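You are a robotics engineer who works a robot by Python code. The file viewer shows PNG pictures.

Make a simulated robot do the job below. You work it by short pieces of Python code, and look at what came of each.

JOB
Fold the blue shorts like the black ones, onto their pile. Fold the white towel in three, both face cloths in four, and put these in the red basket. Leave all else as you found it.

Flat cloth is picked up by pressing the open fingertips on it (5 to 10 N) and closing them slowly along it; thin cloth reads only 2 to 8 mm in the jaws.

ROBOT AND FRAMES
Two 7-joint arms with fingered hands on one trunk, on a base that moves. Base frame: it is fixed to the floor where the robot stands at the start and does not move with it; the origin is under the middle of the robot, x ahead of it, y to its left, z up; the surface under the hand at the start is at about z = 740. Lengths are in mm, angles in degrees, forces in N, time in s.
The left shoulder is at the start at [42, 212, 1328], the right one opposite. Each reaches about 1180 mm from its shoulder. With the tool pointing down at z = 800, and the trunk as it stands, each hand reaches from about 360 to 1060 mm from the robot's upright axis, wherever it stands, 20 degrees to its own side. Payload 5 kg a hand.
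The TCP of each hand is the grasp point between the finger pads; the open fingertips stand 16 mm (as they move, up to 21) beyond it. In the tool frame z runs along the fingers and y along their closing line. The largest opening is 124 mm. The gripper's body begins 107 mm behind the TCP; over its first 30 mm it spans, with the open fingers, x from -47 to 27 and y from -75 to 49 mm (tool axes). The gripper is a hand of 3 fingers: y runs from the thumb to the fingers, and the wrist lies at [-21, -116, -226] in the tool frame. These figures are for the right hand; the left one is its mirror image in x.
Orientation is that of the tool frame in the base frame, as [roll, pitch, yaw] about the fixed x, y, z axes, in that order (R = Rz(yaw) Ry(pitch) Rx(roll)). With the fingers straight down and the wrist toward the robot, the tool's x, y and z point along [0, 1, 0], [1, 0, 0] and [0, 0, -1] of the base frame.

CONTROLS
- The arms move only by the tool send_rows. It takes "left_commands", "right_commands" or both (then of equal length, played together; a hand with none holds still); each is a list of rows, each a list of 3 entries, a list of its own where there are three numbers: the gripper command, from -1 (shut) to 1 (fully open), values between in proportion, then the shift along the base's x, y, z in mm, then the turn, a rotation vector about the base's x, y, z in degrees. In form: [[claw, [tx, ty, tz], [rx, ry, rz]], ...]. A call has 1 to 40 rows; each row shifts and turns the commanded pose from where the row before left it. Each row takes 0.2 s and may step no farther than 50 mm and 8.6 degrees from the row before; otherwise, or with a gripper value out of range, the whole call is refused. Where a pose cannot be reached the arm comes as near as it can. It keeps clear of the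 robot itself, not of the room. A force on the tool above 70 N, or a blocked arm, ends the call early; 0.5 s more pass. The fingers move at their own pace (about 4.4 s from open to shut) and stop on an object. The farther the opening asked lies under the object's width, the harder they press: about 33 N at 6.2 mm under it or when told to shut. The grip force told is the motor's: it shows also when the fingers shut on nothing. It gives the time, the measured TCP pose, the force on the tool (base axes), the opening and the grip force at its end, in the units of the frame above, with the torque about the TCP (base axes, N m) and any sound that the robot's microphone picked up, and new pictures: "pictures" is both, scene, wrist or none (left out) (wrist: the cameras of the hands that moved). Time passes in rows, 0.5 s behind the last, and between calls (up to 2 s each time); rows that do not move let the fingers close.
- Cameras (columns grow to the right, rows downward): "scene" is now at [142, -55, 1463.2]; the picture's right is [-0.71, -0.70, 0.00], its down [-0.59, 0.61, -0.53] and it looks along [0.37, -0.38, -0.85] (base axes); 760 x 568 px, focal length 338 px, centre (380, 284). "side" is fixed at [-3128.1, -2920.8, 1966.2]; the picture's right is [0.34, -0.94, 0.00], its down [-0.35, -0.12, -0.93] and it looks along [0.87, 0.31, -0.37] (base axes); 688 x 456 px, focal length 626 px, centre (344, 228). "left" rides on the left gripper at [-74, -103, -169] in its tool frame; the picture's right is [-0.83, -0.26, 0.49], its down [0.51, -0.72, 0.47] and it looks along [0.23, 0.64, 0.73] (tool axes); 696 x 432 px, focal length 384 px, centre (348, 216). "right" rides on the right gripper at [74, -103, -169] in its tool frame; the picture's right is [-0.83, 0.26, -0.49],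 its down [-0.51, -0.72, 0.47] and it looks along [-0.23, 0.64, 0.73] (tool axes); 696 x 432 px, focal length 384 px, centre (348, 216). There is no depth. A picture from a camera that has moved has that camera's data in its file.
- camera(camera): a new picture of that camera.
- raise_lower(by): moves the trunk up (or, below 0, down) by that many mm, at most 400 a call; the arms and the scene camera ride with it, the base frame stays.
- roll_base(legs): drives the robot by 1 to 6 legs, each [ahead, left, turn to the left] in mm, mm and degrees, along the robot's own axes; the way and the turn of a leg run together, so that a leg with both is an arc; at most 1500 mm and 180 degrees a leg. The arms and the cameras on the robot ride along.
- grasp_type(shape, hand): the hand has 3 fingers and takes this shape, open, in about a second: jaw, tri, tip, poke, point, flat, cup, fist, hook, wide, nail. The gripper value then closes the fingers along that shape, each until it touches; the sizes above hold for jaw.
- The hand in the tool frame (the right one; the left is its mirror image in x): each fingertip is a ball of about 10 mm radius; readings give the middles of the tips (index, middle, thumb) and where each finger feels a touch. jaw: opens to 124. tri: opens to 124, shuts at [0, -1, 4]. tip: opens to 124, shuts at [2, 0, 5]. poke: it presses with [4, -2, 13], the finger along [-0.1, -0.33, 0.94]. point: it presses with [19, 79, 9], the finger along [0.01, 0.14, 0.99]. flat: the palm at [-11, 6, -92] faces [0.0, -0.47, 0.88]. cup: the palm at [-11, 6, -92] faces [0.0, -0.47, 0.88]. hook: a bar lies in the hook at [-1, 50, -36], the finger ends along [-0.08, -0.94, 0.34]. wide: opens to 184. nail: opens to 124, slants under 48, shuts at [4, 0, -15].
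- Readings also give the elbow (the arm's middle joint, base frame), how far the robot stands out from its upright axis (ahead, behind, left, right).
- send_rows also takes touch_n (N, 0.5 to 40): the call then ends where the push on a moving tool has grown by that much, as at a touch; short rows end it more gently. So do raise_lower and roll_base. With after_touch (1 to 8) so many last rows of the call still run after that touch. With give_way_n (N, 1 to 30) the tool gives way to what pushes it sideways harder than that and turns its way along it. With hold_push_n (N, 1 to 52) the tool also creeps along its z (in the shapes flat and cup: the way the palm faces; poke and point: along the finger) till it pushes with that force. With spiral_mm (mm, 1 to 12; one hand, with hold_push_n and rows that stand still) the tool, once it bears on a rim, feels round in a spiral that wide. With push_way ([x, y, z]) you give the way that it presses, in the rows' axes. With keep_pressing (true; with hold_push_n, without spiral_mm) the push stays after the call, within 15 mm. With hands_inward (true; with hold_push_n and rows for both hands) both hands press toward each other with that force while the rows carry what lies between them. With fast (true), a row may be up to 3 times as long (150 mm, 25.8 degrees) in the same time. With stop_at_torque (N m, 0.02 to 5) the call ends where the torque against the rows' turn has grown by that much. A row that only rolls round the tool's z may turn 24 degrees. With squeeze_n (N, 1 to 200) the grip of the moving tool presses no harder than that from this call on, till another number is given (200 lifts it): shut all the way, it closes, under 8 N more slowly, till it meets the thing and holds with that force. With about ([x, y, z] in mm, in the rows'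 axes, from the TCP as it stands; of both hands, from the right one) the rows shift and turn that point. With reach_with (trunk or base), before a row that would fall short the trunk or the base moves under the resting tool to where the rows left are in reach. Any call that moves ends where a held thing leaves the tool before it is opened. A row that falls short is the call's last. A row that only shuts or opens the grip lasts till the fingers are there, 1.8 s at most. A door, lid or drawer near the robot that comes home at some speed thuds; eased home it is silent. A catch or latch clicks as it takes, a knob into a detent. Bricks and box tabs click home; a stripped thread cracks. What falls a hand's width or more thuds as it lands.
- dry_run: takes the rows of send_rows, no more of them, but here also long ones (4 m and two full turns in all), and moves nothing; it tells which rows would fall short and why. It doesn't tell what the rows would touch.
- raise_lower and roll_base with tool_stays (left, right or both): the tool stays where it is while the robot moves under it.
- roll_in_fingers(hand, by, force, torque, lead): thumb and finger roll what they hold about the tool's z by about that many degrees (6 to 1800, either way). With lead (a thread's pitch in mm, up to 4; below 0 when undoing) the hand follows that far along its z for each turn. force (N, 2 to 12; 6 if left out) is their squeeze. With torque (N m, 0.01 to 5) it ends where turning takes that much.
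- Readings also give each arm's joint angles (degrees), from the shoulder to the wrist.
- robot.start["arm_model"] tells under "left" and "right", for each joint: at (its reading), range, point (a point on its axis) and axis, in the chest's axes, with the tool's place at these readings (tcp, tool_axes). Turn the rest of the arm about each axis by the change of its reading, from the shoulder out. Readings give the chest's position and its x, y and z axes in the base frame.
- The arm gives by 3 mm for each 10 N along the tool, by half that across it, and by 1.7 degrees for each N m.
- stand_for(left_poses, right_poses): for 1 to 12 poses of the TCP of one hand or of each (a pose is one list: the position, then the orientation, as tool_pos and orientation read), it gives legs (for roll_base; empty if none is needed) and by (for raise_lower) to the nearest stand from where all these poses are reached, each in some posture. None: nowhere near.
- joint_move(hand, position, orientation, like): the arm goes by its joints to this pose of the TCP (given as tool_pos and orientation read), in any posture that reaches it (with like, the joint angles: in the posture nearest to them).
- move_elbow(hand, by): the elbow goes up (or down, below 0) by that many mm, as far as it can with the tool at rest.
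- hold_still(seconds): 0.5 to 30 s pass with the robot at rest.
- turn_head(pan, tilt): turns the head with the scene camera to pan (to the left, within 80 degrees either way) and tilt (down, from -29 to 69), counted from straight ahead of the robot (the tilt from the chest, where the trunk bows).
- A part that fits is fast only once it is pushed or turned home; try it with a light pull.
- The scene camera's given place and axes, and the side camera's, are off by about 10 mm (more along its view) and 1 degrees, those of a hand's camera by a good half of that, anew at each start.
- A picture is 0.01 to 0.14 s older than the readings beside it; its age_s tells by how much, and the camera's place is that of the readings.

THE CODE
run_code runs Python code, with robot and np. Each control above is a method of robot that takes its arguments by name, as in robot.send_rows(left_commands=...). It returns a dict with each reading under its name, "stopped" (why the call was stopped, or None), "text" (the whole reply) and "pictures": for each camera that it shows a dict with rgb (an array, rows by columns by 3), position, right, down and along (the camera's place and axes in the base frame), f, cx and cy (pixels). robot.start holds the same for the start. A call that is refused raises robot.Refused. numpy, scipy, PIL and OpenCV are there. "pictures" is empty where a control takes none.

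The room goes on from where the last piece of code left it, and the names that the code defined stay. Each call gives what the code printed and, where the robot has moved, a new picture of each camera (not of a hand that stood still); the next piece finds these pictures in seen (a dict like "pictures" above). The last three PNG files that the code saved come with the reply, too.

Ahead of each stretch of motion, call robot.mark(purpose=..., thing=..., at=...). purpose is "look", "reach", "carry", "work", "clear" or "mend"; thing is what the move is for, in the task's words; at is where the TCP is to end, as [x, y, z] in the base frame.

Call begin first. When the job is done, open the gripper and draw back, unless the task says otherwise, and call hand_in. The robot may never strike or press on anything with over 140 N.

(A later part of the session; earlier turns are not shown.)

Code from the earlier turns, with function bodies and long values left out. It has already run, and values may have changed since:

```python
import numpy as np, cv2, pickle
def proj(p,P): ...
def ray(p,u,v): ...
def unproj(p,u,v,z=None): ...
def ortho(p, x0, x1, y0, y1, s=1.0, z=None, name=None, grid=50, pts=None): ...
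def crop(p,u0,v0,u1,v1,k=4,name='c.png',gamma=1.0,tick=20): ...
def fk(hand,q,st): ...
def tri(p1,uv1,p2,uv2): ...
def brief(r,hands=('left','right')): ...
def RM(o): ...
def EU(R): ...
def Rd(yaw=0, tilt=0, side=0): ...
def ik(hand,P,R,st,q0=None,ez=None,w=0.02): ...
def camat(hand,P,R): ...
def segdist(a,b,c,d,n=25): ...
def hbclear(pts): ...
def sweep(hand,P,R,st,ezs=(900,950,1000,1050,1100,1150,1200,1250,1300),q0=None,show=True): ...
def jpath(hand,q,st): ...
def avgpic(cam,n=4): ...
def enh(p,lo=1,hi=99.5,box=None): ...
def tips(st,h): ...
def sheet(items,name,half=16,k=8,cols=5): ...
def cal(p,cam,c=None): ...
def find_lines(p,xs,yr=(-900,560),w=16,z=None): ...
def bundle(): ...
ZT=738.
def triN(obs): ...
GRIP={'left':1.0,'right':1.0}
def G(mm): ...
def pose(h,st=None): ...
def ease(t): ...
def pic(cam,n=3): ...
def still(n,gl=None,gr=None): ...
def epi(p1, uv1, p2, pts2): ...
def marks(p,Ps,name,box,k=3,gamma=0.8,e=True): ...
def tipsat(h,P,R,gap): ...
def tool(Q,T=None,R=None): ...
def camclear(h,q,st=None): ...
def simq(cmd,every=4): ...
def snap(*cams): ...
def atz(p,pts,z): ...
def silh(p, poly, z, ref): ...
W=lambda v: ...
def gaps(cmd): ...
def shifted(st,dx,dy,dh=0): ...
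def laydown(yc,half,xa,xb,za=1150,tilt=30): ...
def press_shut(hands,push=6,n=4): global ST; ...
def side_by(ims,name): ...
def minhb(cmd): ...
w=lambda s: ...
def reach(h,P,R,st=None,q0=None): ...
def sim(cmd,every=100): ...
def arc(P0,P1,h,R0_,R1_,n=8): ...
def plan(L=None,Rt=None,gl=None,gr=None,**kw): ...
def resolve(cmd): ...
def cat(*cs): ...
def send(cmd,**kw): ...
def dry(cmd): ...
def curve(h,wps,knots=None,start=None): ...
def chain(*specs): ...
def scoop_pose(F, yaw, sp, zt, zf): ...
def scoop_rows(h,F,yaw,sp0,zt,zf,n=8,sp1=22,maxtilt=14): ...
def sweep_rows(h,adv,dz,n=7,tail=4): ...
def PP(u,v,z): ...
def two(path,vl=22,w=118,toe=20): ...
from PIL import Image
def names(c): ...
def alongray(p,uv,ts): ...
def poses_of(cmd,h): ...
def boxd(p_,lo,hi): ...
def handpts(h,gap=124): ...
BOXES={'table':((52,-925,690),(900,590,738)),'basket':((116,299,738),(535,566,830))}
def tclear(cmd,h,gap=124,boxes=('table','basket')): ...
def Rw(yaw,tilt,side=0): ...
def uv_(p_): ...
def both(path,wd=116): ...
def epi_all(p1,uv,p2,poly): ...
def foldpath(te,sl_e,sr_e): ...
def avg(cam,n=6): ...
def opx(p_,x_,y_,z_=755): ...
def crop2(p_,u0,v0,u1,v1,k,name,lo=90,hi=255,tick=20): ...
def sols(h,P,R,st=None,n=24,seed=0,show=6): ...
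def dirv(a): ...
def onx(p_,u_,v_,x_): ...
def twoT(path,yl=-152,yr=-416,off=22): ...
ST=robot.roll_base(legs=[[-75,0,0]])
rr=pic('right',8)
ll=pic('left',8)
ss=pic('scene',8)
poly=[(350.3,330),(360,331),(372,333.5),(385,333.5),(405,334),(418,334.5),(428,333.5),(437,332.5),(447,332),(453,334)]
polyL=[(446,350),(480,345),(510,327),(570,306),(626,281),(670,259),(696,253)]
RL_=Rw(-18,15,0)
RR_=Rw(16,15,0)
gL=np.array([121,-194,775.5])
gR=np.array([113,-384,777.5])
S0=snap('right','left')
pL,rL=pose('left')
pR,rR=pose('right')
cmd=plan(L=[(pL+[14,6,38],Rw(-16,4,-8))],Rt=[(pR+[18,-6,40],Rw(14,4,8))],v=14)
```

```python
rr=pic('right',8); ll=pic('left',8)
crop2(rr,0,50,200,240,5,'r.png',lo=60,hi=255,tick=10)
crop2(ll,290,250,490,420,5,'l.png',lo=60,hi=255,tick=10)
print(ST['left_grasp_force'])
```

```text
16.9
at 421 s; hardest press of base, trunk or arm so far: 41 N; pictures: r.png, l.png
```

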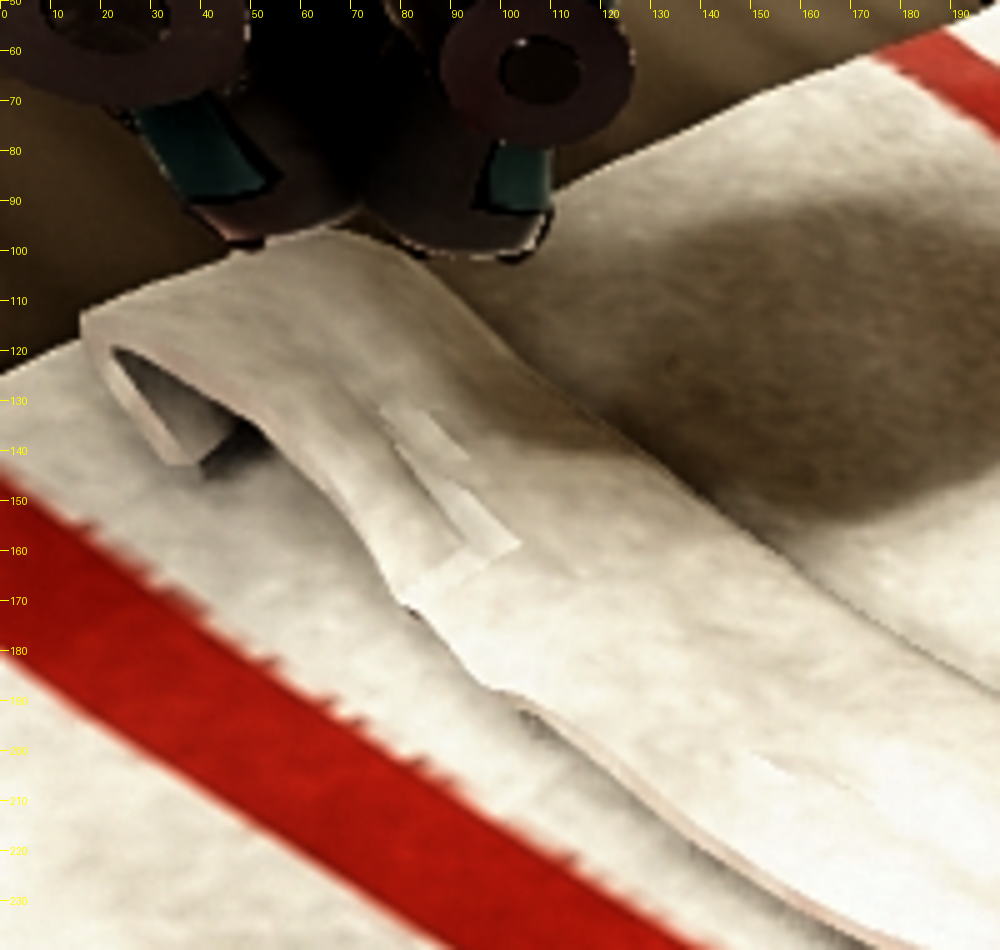

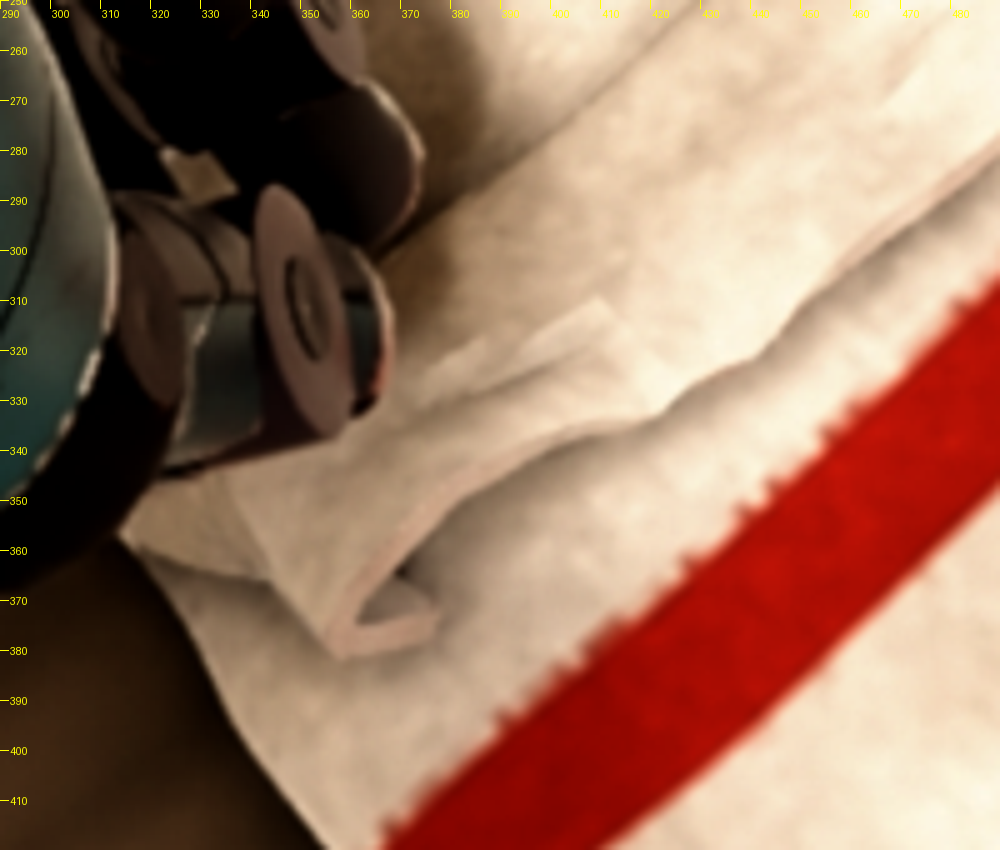

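```python
for nm,a,b in [('ear fold',(17,113),(358,381)),('true corner',(37,142),(376,375)),('kink',(80,170),(420,333)),('kink2',(100,188),(441,321)),('tuck',(103,159),(410,309)),('foldend',(47,100),(313,357))]:
    print(nm,triN([(rr,a),(ll,b)]))
polyL=[(358,378),(368,361),(380,349),(397,338),(420,333)]
for uv in [(35,124),(50,133),(65,147)]:
    print(uv,[(np.round(b[2]).tolist(),np.round(b[3]).tolist()) for b in epi_all(rr,uv,ll,polyL)])
print([np.round(unproj(rr,u_,v_,762)).tolist() for u_,v_ in [(70,96),(85,103),(105,123),(130,142)]])
```

```text
ear fold (array([ 112.2, -167.5,  777.8]), [[-3.1, 2.2], [-2.1, -3.5]])
true corner (array([ 115.7, -175.2,  759.4]), [[-1.3, 1.0], [-1.0, -1.5]])
kink (array([ 116.3, -210.5,  764.1]), [[-0.9, 0.8], [-0.7, -1.0]])
kink2 (array([ 116.7, -224.9,  759.3]), [[-1.5, 1.4], [-1.3, -1.7]])
tuck (array([ 129. , -214.6,  769.4]), [[-0.5, 0.5], [-0.4, -0.6]])
foldend (array([ 145.5, -148.5,  762.9]), [[2.5, -2.2], [2.0, 2.9]])
(35, 124) [([114.0, -183.0, 782.0], [374.0, 355.0]), ([106.0, -198.0, 798.0], [395.0, 339.0])]
(50, 133) [([118.0, -187.0, 776.0], [379.0, 348.0])]
(65, 147) [([126.0, -185.0, 758.0], [380.0, 349.0])]
[[157.0, -152.0, 762.0], [160.0, -162.0, 762.0], [157.0, -184.0, 762.0], [157.0, -206.0, 762.0]]
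at 421 s; hardest press of base, trunk or arm so far: 41 N; pictures: none, as the robot has not moved
```

```python
RL_=Rw(-10,1,0); gL=np.array([123,-192,769.5])
cmd=chain(dict(L=[(gL+[0,0,34],Rw(-13,2,-3))],gl=G(31),v=5,tail=1),dict(L=[(gL,RL_)],v=10))
robot.mark(purpose='mend',thing='white towel',at=[float(x) for x in gL])
send(cmd)
S0=snap('right','left')
y_=RL_[:,1]*[1,1,0]
rows=[[-1,list(y_*s_),[0,0,0]] for s_ in (3,2.7,2.7,2.5,2.2,1,0,0,0)]
send({'left_commands':rows}); print(ST['left_fingertips'])
S1=snap('right','left')
side_by([crop2(S0[0],0,20,200,220,3,'a.png',lo=30),crop2(S1[0],0,20,200,220,3,'a.png',lo=30),crop2(S1[1],280,220,480,420,3,'a.png',lo=30)],'a.png')
```

```text
t 423.2 stopped: None | base [-439.0, -243.1, -0.1] chest [-419.4, -244.9, 1333.4]
  left pos [123.5, -191.2, 769.5] ori [178.8, 0.2, 80.0] F [-0.2, -0.1, 0.0] gap 31.4 gf 0.1 elb [-129.1, 265.2, 1067.1] q [63.1, 42.8, -83.9, 117.3, 13.3, -69.4, 74.3]
  > left joints allow a turn about the tool's z of: [60.0, -60.0]
  > hardest press of base, trunk or arm so far: 41 N
  > stops so far: 1
t 425.5 stopped: None | base [-439.0, -243.1, -0.1] chest [-419.2, -245.0, 1332.4]
  left pos [136.6, -194.1, 770.0] ori [178.8, 0.2, 80.0] F [-0.1, -0.9, 0.6] gap 0.0 gf 32.9 elb [-121.1, 261.0, 1070.0] q [64.6, 42.1, -84.2, 115.8, 14.4, -68.7, 74.0]
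  > left joints allow a turn about the tool's z of: [60.0, -100.0]
  > hardest press of base, trunk or arm so far: 41 N
  > stops so far: 1
[[-8.3, 2.0, 5.2], [16.8, 2.9, 5.1], [1.8, -8.0, 4.1]]
at 426 s; hardest press of base, trunk or arm so far: 41 N; pictures: scene, left, side, a.png
```

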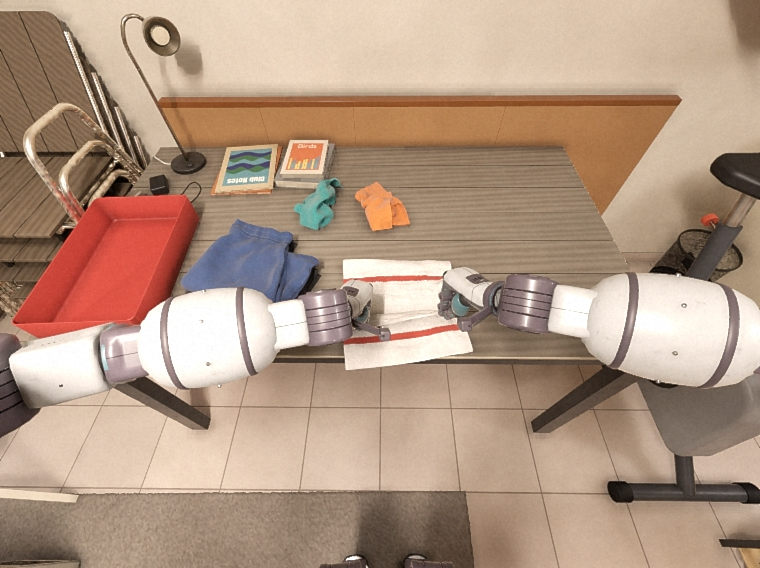

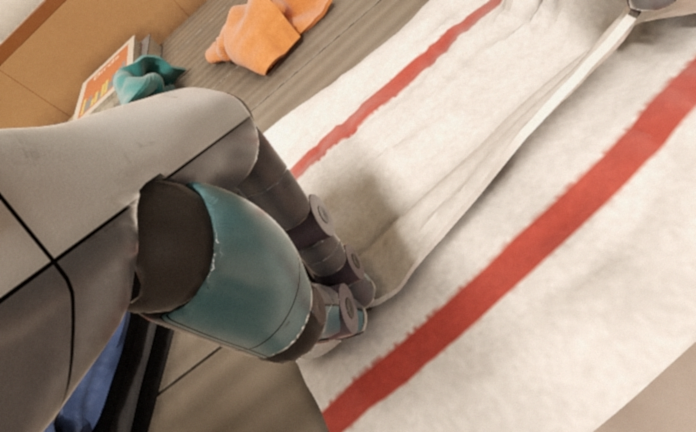

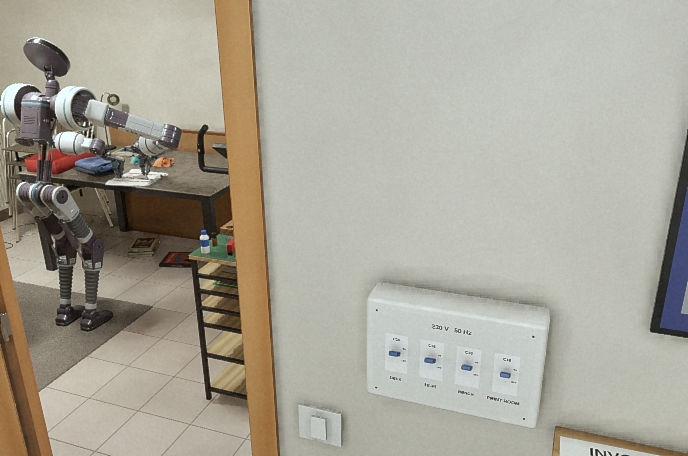

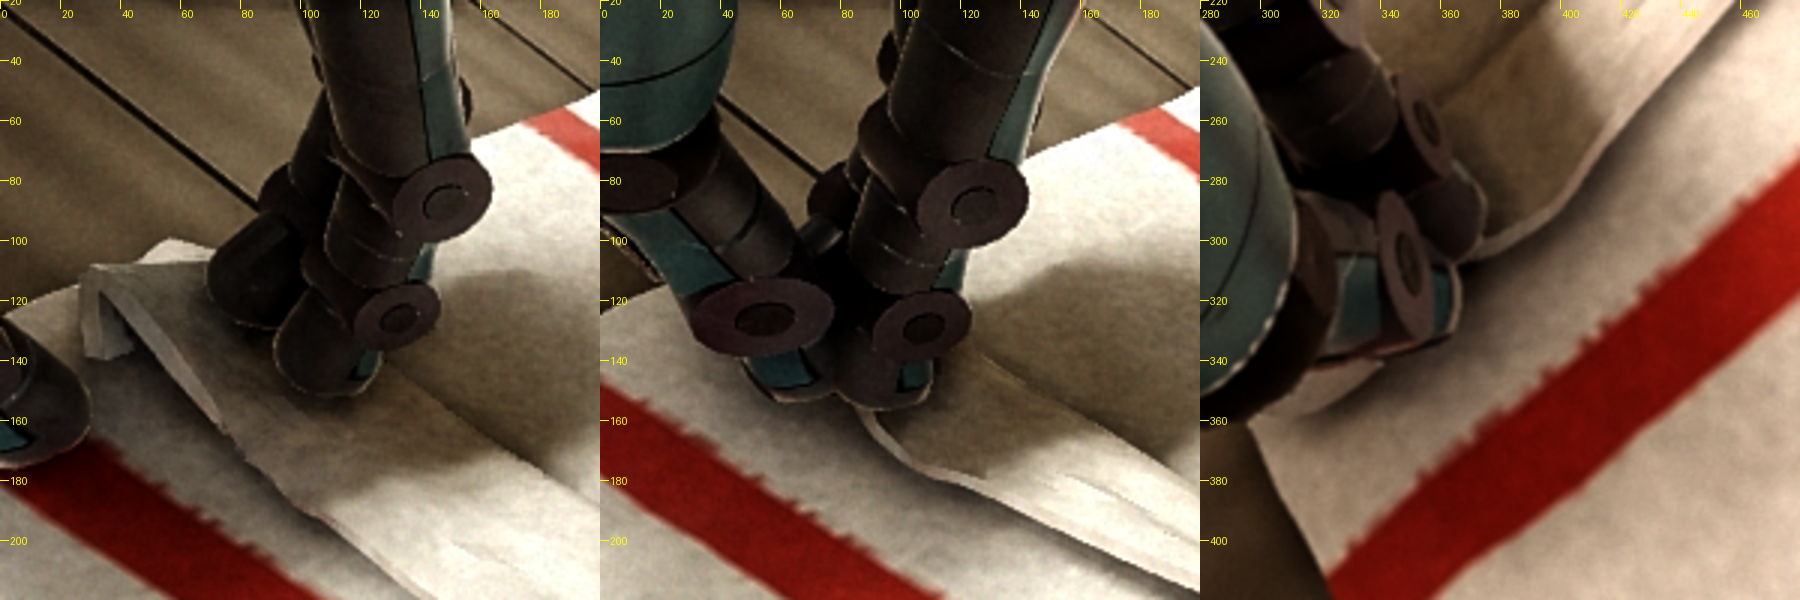

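```python
import inspect
S=snap('scene','right','left')
brief(ST)
```

```text
t 425.5 stopped: None | base [-439.0, -243.1, -0.1] chest [-419.2, -245.0, 1332.4]
  left pos [136.6, -194.1, 770.0] ori [178.8, 0.2, 80.0] F [-0.1, -0.9, 0.6] gap 0.0 gf 32.9 elb [-121.1, 261.0, 1070.0] q [64.6, 42.1, -84.2, 115.8, 14.4, -68.7, 74.0]
  right pos [135.5, -388.9, 812.6] ori [176.0, -8.2, 104.5] F [-0.2, 0.4, -0.3] gap 0.0 gf 32.8 elb [-181.0, -845.1, 1149.9] q [68.3, 58.4, -85.5, 120.6, 20.6, -48.6, 71.9]
  > left joints allow a turn about the tool's z of: [60.0, -100.0]
  > hardest press of base, trunk or arm so far: 41 N
  > stops so far: 1
at 426 s; hardest press of base, trunk or arm so far: 41 N; pictures: none, as the robot has not moved
```

```python
Image.fromarray(S[0]['rgb']).resize((1520,1136),Image.LANCZOS).save('s.png')
side_by([Image.fromarray(S[2]['rgb']),Image.fromarray(S[1]['rgb'])],'h.png')
ortho(S[0],0,950,-950,620,s=0.9,name='o.png')
print(GRIP, BOXES)
```

```text
{'left': -1, 'right': -1.0} {'table': ((52, -925, 690), (900, 590, 738)), 'basket': ((116, 299, 738), (535, 566, 830))}
at 426 s; hardest press of base, trunk or arm so far: 41 N; pictures: s.png, h.png, o.png
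```

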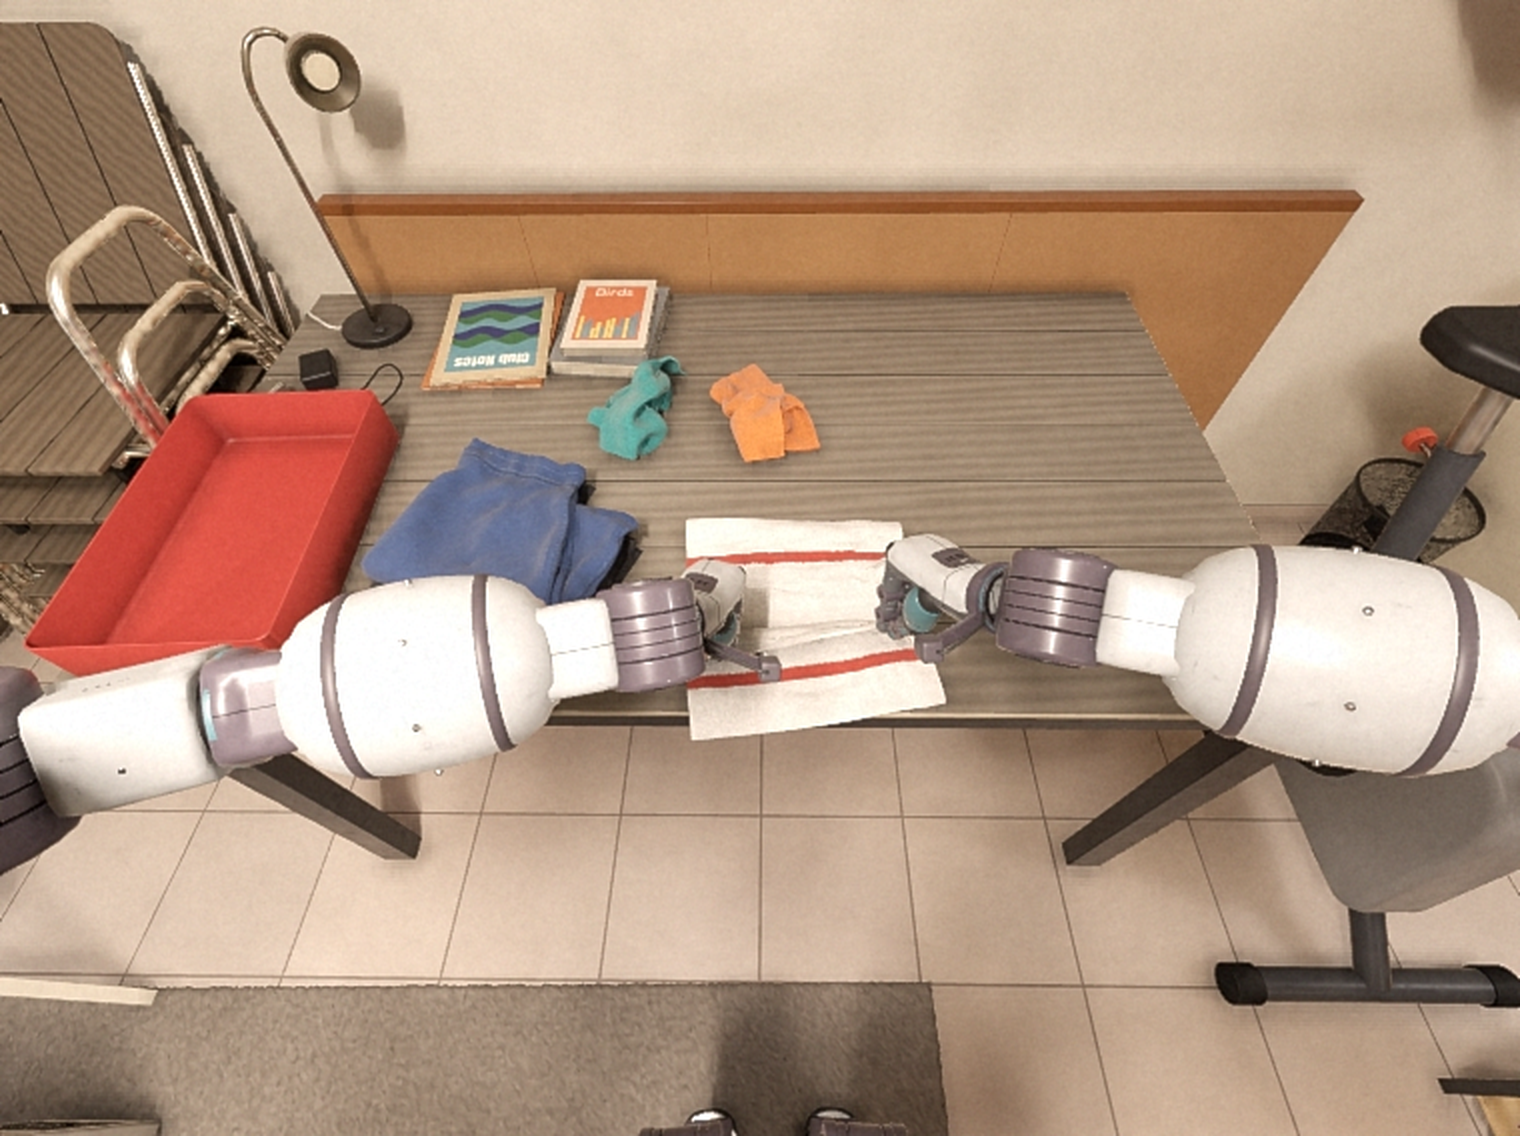

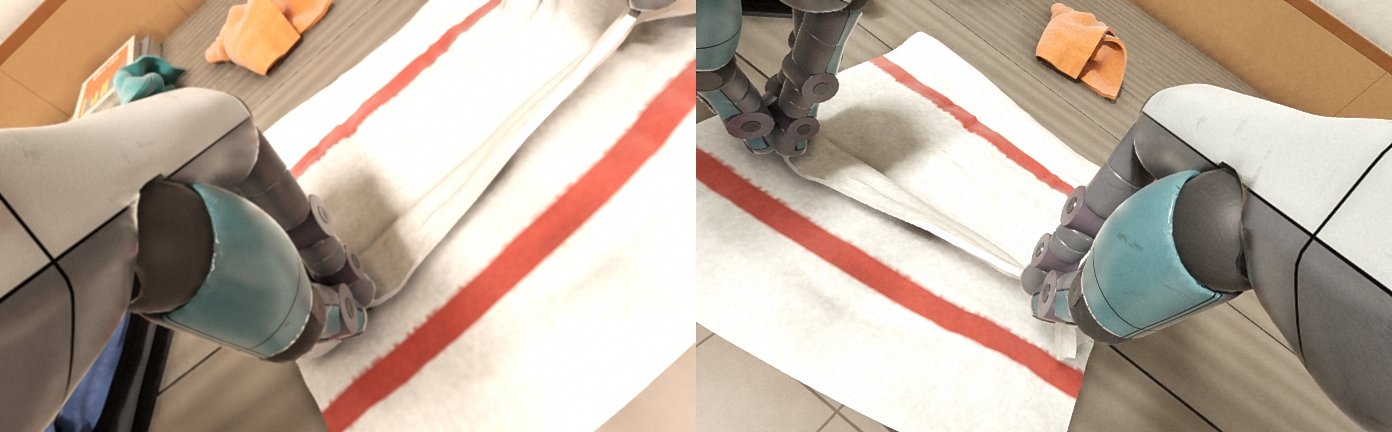

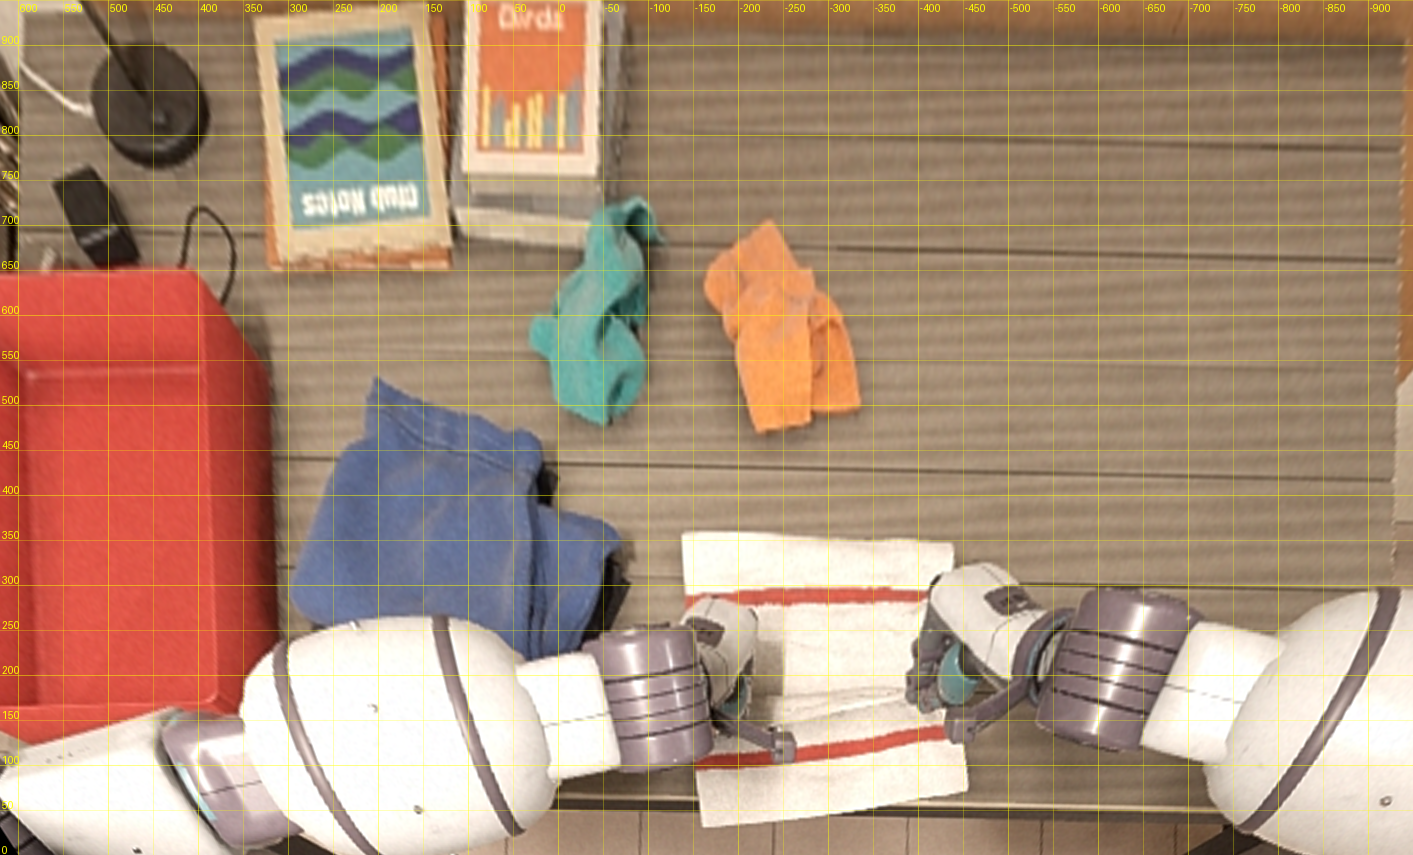

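```python
robot.mark(purpose="work",thing="white towel",at=[145,-191,850])
c=plan(L=[((145,-191,850),Rw(-16,6,-8))],Rt=[((145,-390,850),Rw(16,6,8))],v=16,tail=2)
if sim(c): send(c)
S=snap('scene','right','left')
side_by([Image.fromarray(S[2]['rgb']),Image.fromarray(S[1]['rgb'])],'h.png')
crop2(S[0],310,230,510,400,6,'s.png')
```

```text
left 8 [ 145. -191.  850.] [ 68.  49. -81. 122.  20. -58.  71.] elb [-136.  306. 1113.]
   right 8 [ 145. -390.  850.] [ 71.  60. -85. 123.  23. -48.  69.] elb [-182. -853. 1168.]
  rows 9 {'err': 0, 'hb': 176, 'arms': 95, 'cam': 52, 'low': 198}
t 427.6 stopped: None | base [-439.0, -243.1, -0.1] chest [-419.1, -245.0, 1332.8]
  left pos [145.2, -191.4, 849.8] ori [174.2, 7.9, 73.1] F [-0.2, -0.3, -0.3] gap 0.0 gf 33.3 elb [-136.0, 305.1, 1110.9] q [67.3, 49.1, -80.4, 122.0, 20.7, -58.4, 70.0]
  right pos [144.7, -391.3, 850.0] ori [173.9, -7.6, 106.7] F [-0.2, 0.3, -0.2] gap 0.0 gf 33.2 elb [-182.8, -853.0, 1166.1] q [70.5, 60.0, -84.3, 122.8, 23.2, -48.5, 68.9]
  > left joints allow a turn about the tool's z of: [50.0, -110.0]
  > right joints allow a turn about the tool's z of: [120.0, -40.0]
  > hardest press of base, trunk or arm so far: 41 N
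  > stops so far: 1
at 428 s; hardest press of base, trunk or arm so far: 41 N; pictures: scene, right, left, side, h.png, s.png
```

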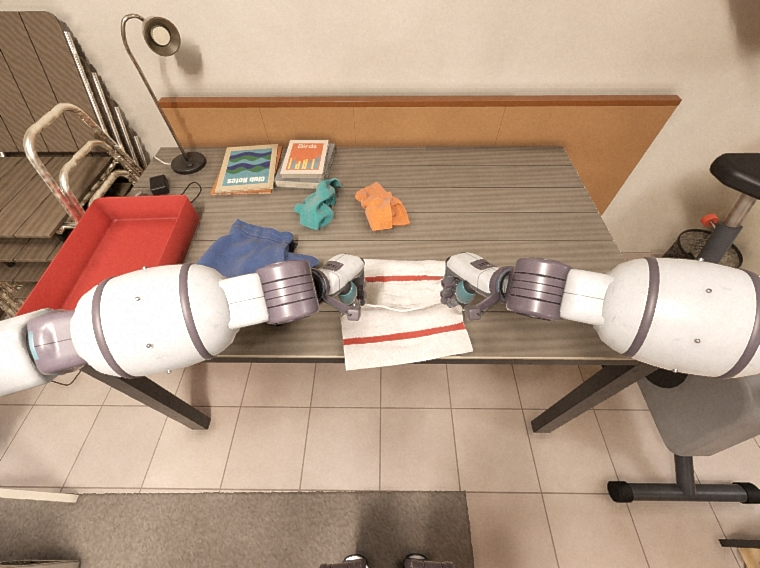

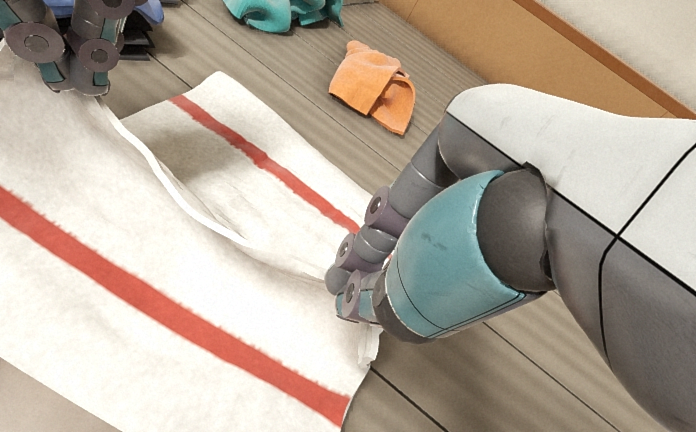

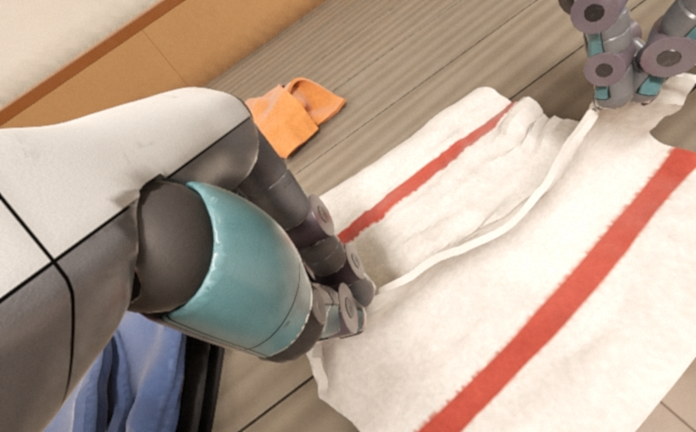

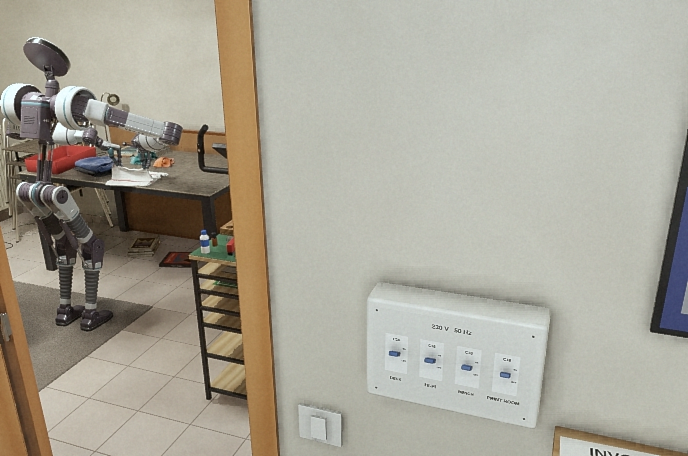

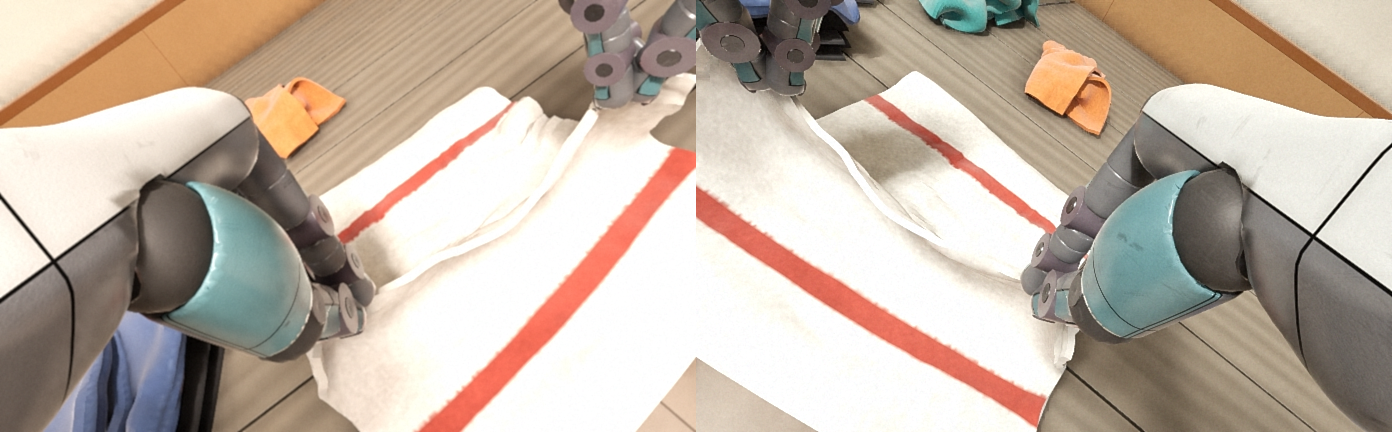

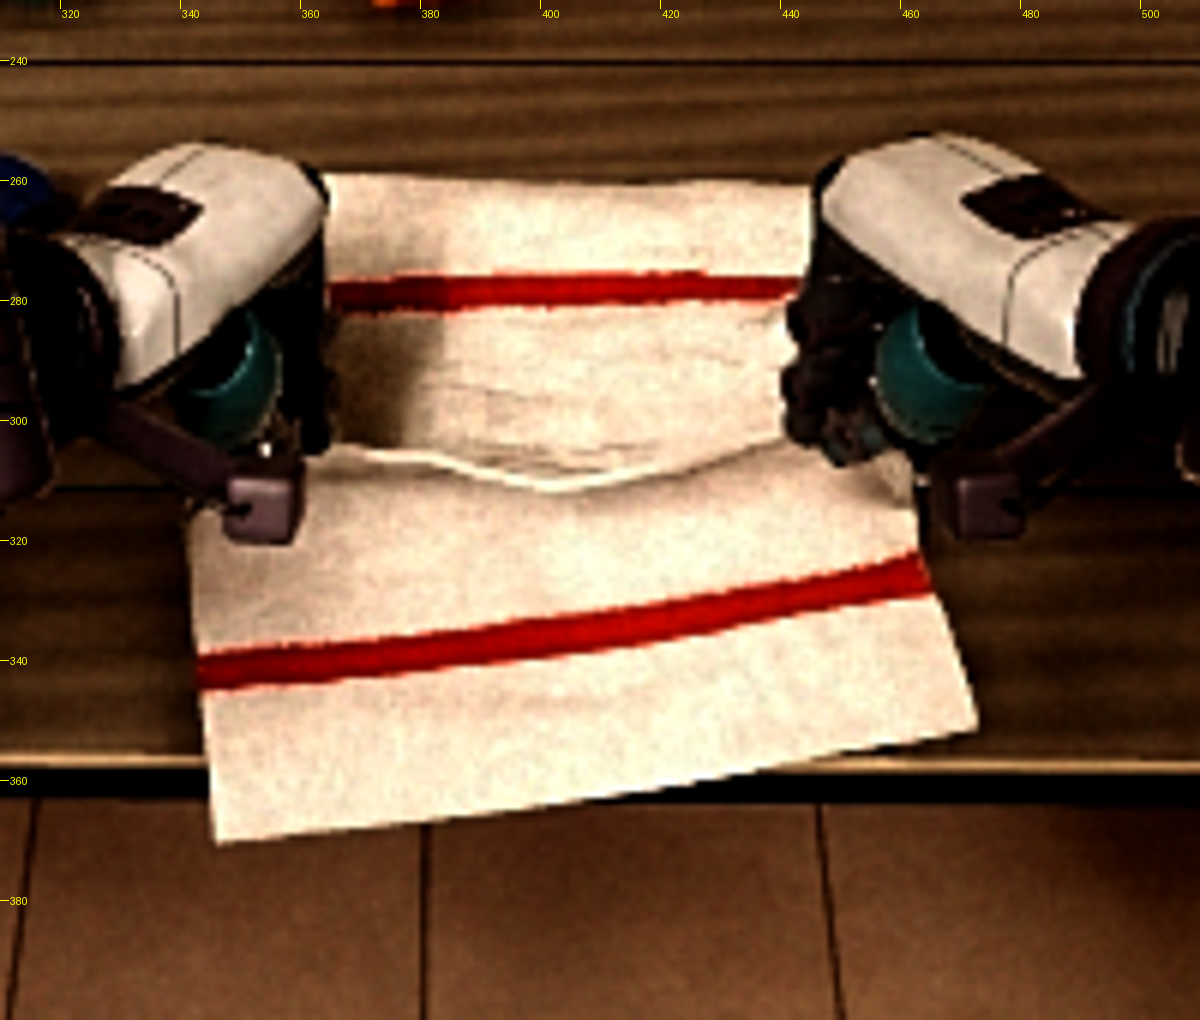

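```python
YL,YR=-187,-393
def tw(path,yaw=12):
    L=[];Rt=[]
    for x_,z_,tl,sd_ in path:
        L.append(((x_,YL,z_),Rw(-yaw,tl,-sd_)));Rt.append(((x_,YR,z_),Rw(yaw,tl,sd_)))
    return dict(L=L,Rt=Rt)
for tl,sd in ((25,14),(35,14),(45,14)):
    c=plan(**tw([(200,1030,tl*0.6,10),(335,1200,tl,sd),(410,1285,tl,sd)]),v=36,tail=3)
    print(tl,sim(c,8),gaps(c).max())
```

```text
left 7 [ 201. -187. 1032.] [ 78.  51. -72. 128.  28. -65.  71.] elb [-112.  319. 1174.]
   right 7 [ 201. -393. 1032.] [ 82.  63. -77. 129.  33. -53.  69.] elb [-176. -869. 1227.]
   left 15 [ 373. -187. 1244.] [ 94.  44. -65. 108.  46. -56.  57.] elb [ -41.  277. 1257.]
   right 15 [ 373. -393. 1244.] [ 99.  54. -71. 107.  54. -48.  52.] elb [ -95. -825. 1290.]
   left 22 [ 410. -187. 1285.] [ 98.  41. -64. 101.  51. -56.  52.] elb [ -21.  257. 1280.]
   right 22 [ 410. -393. 1285.] [102.  50. -70. 100.  60. -49.  46.] elb [ -70. -805. 1308.]
  rows 23 {'err': 0, 'hb': 168, 'arms': 124, 'cam': 54, 'low': 254}
25 True 206.0
   left 7 [ 201. -187. 1032.] [ 75.  52. -72. 130.  19. -62.  74.] elb [-126.  324. 1162.]
   right 7 [ 201. -393. 1032.] [ 78.  65. -76. 130.  23. -50.  74.] elb [-191. -874. 1217.]
   left 15 [ 373. -187. 1244.] [ 91.  46. -65. 112.  33. -50.  63.] elb [ -57.  291. 1239.]
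   right 15 [ 373. -393. 1244.] [ 95.  57. -71. 111.  39. -40.  61.] elb [-114. -838. 1274.]
   left 22 [ 410. -187. 1285.] [ 95.  44. -65. 105.  38. -49.  59.] elb [ -37.  274. 1263.]
   right 22 [ 410. -393. 1285.] [100.  53. -71. 105.  46. -40.  55.] elb [ -89. -821. 1295.]
  rows 23 {'err': 0, 'hb': 169, 'arms': 124, 'cam': 50, 'low': 254}
35 True 206.0
   left 7 [ 201. -187. 1032.] [ 71.  53. -71. 131.  10. -60.  77.] elb [-140.  328. 1148.]
   right 7 [ 201. -393. 1032.] [ 73.  65. -74. 132.  12. -48.  79.] elb [-205. -878. 1205.]
   left 15 [ 373. -187. 1244.] [ 86.  48. -65. 114.  16. -44.  71.] elb [ -72.  299. 1214.]
   right 15 [ 373. -393. 1244.] [ 89.  58. -69. 114.  20. -34.  73.] elb [-129. -845. 1250.]
   left 22 [ 410. -187. 1285.] [ 91.  45. -66. 108.  22. -42.  68.] elb [ -51.  284. 1241.]
   right 22 [ 410. -393. 1285.] [ 96.  55. -71. 108.  28. -33.  68.] elb [-103. -830. 1275.]
  rows 23 {'err': 0, 'hb': 166, 'arms': 125, 'cam': 45, 'low': 253}
45 True 206.0
at 428 s; hardest press of base, trunk or arm so far: 41 N; pictures: none, as the robot has not moved
```

```python
robot.mark(purpose="work",thing="white towel",at=[410,-290,1285])
c=plan(**tw([(200,1030,15,10),(335,1200,25,14),(410,1285,25,14)]),v=34,tail=4)
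send(c)
S=snap('scene','right','left')
side_by([Image.fromarray(S[2]['rgb']),Image.fromarray(S[1]['rgb'])],'h.png')
crop2(S[0],270,40,530,280,5,'s.png',lo=60)
```

```text
t 432.9 stopped: None | base [-439.0, -243.1, -0.1] chest [-419.2, -245.1, 1333.4]
  left pos [410.3, -187.0, 1284.4] ori [154.3, 12.5, 72.4] F [-0.1, 0.0, -0.6] gap 0.0 gf 32.8 elb [-21.0, 256.9, 1280.9] q [98.4, 41.2, -65.0, 100.6, 50.3, -56.6, 52.3]
  right pos [410.3, -391.6, 1284.5] ori [154.3, -12.8, 108.2] F [-0.5, 0.3, -0.5] gap 0.0 gf 33.2 elb [-70.0, -803.9, 1308.9] q [102.4, 50.4, -70.5, 100.2, 60.0, -48.5, 46.3]
  > left joints allow a turn about the tool's z of: [200.0, -140.0]
  > right joints allow a turn about the tool's z of: [140.0, -190.0]
  > hardest press of base, trunk or arm so far: 41 N
  > stops so far: 1
at 434 s; hardest press of base, trunk or arm so far: 41 N; pictures: scene, right, left, side, h.png, s.png
```

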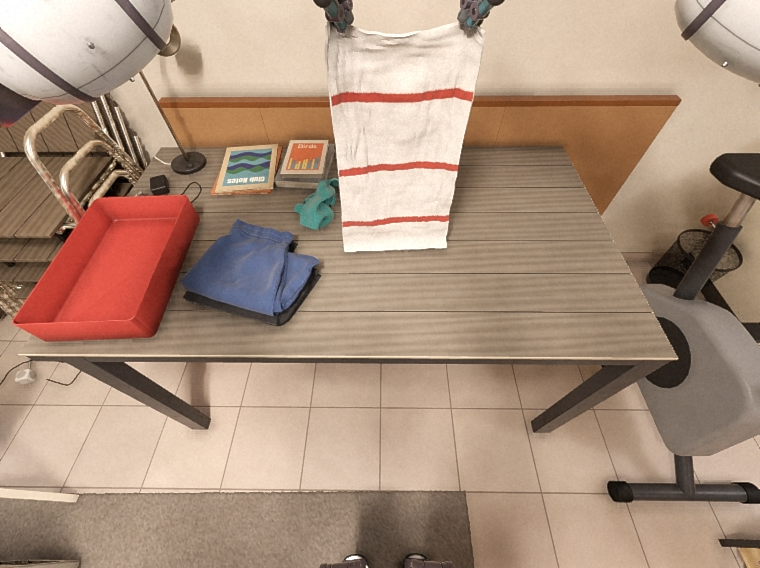

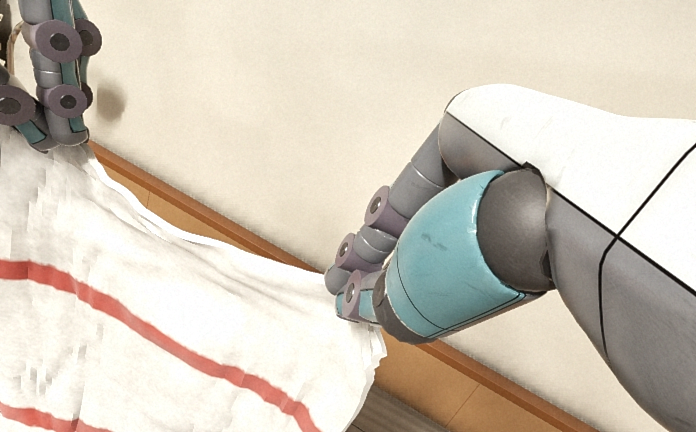

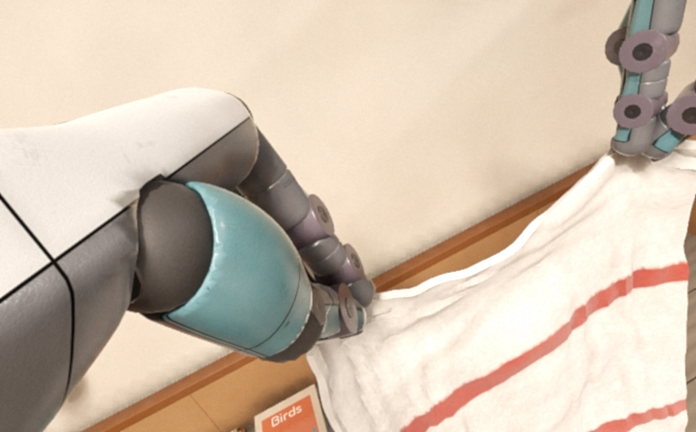

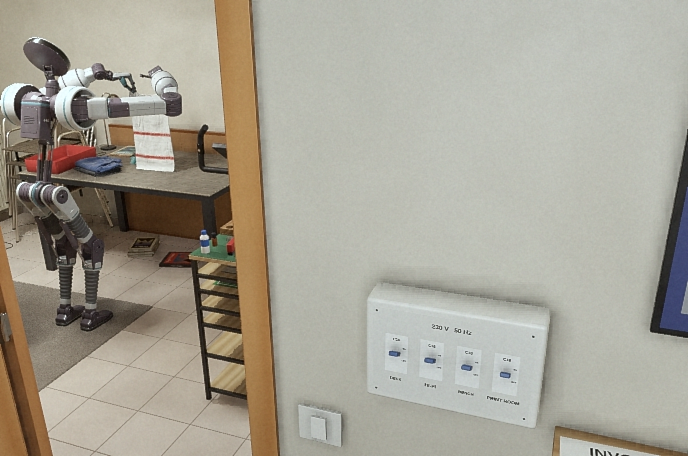

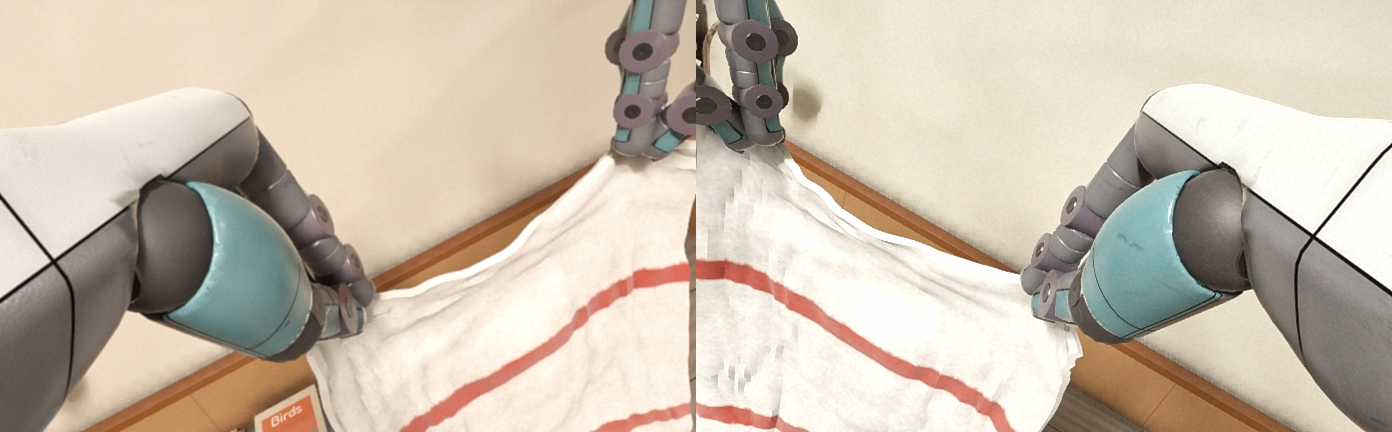

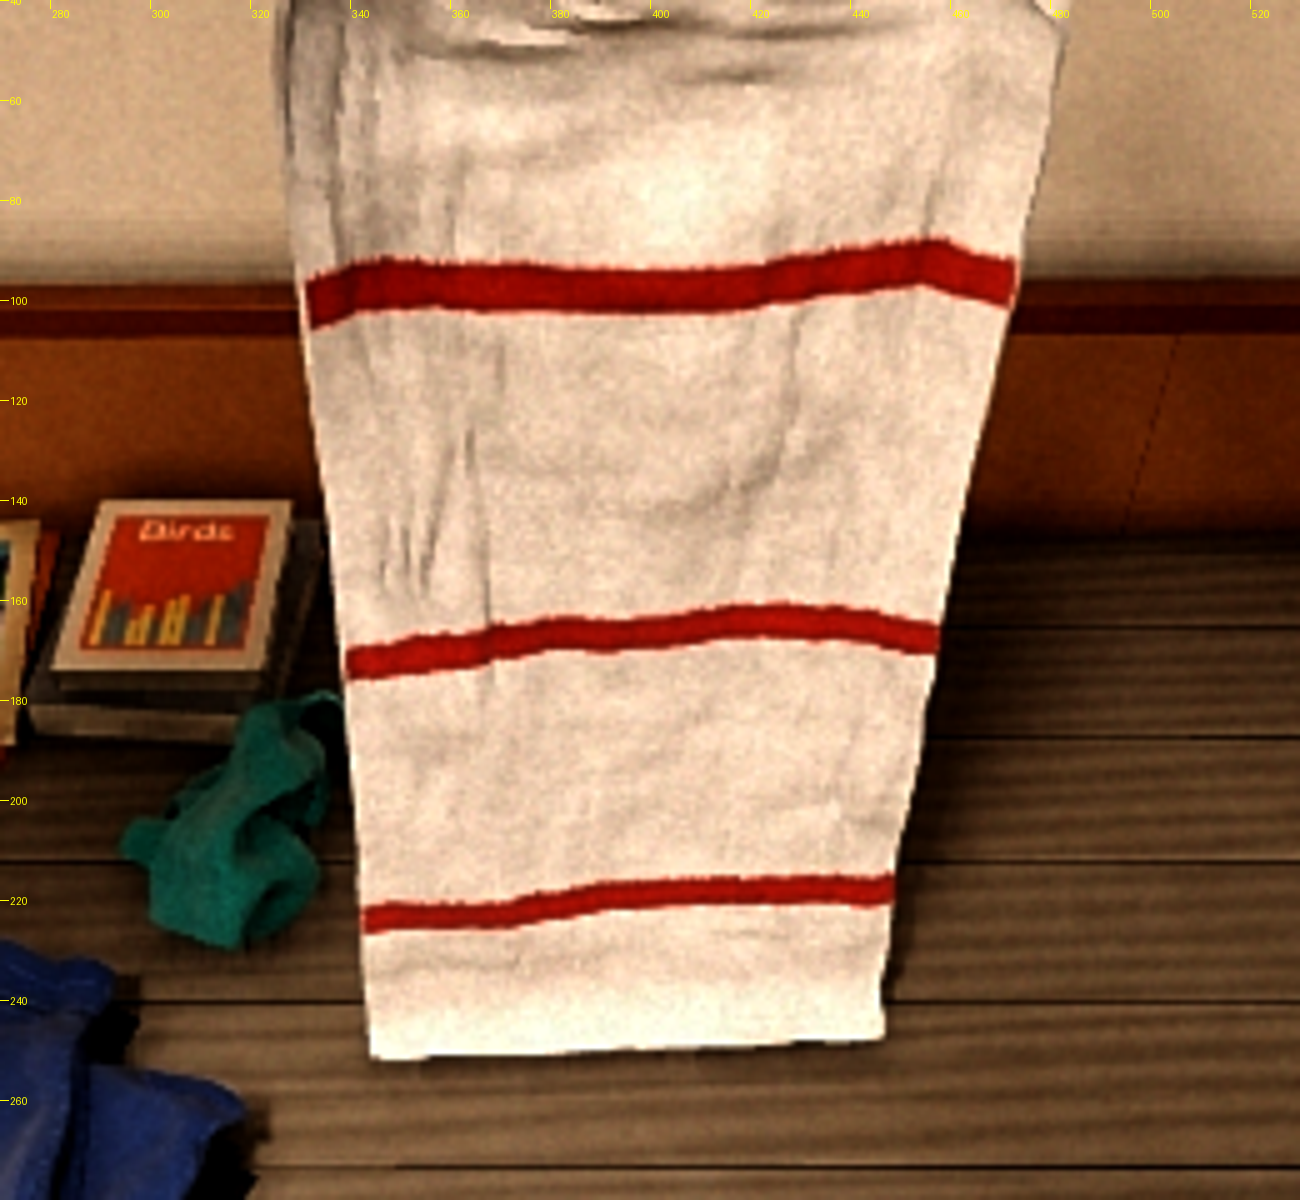

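```python
p=S[0]
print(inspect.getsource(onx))
for uv in [(344,251.5),(447,247.5)]:
    print('bottom on table',unproj(p,*uv,ZT+2).round(), [onx(p,*uv,x).round() for x in (400,420)])
for nm,uvs in dict(s1=[(331.5,101),(400,98),(473,96.5)],s2=[(339.5,172.5),(400,166),(457.5,167.5)],s3=[(342.5,224),(400,219),(448.5,218)]).items():
    for x in (400,420): print(nm,x,[onx(p,*uv,x).round().tolist() for uv in uvs])
sd=snap('side')[0]
crop(sd,110,90,210,190,k=10,name='sd.png',tick=10)
for x,y,z in [(415,-425,1200),(415,-425,1000),(415,-425,740),(380,-425,740)]:print((x,y,z),proj(sd,(x,y,z))[0].round(1))
```

```text
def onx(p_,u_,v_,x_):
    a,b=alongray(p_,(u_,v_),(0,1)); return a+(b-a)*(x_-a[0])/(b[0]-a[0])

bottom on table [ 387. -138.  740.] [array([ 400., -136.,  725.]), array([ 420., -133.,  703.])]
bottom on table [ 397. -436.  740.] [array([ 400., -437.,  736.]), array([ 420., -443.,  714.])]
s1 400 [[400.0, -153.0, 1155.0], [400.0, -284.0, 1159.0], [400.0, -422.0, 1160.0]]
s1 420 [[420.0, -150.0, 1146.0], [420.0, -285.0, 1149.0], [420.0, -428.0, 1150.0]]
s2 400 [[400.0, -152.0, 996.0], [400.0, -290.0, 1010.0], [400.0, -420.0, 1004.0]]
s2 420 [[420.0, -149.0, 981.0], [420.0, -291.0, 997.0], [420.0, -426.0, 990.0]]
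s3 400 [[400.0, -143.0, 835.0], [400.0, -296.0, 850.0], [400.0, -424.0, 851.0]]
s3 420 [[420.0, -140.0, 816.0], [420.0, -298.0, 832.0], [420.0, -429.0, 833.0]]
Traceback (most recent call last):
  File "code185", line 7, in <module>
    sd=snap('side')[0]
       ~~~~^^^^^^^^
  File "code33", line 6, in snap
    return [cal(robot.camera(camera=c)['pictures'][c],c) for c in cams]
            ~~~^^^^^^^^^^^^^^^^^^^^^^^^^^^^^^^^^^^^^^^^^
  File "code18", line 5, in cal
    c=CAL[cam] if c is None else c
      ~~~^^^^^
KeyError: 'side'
at 435 s; hardest press of base, trunk or arm so far: 41 N; pictures: none, as the robot has not moved
```

```python
sd=robot.camera(camera='side')['pictures']['side']
sd={k:(np.array(v) if k in('position','right','down','along') else v) for k,v in sd.items()}
crop(sd,110,90,210,190,k=10,name='sd.png',tick=10)
p=snap('scene')[0]
crop2(p,330,200,470,270,9,'s.png',lo=60,tick=10)
```

```text
at 435 s; hardest press of base, trunk or arm so far: 41 N; pictures: sd.png, s.png
```

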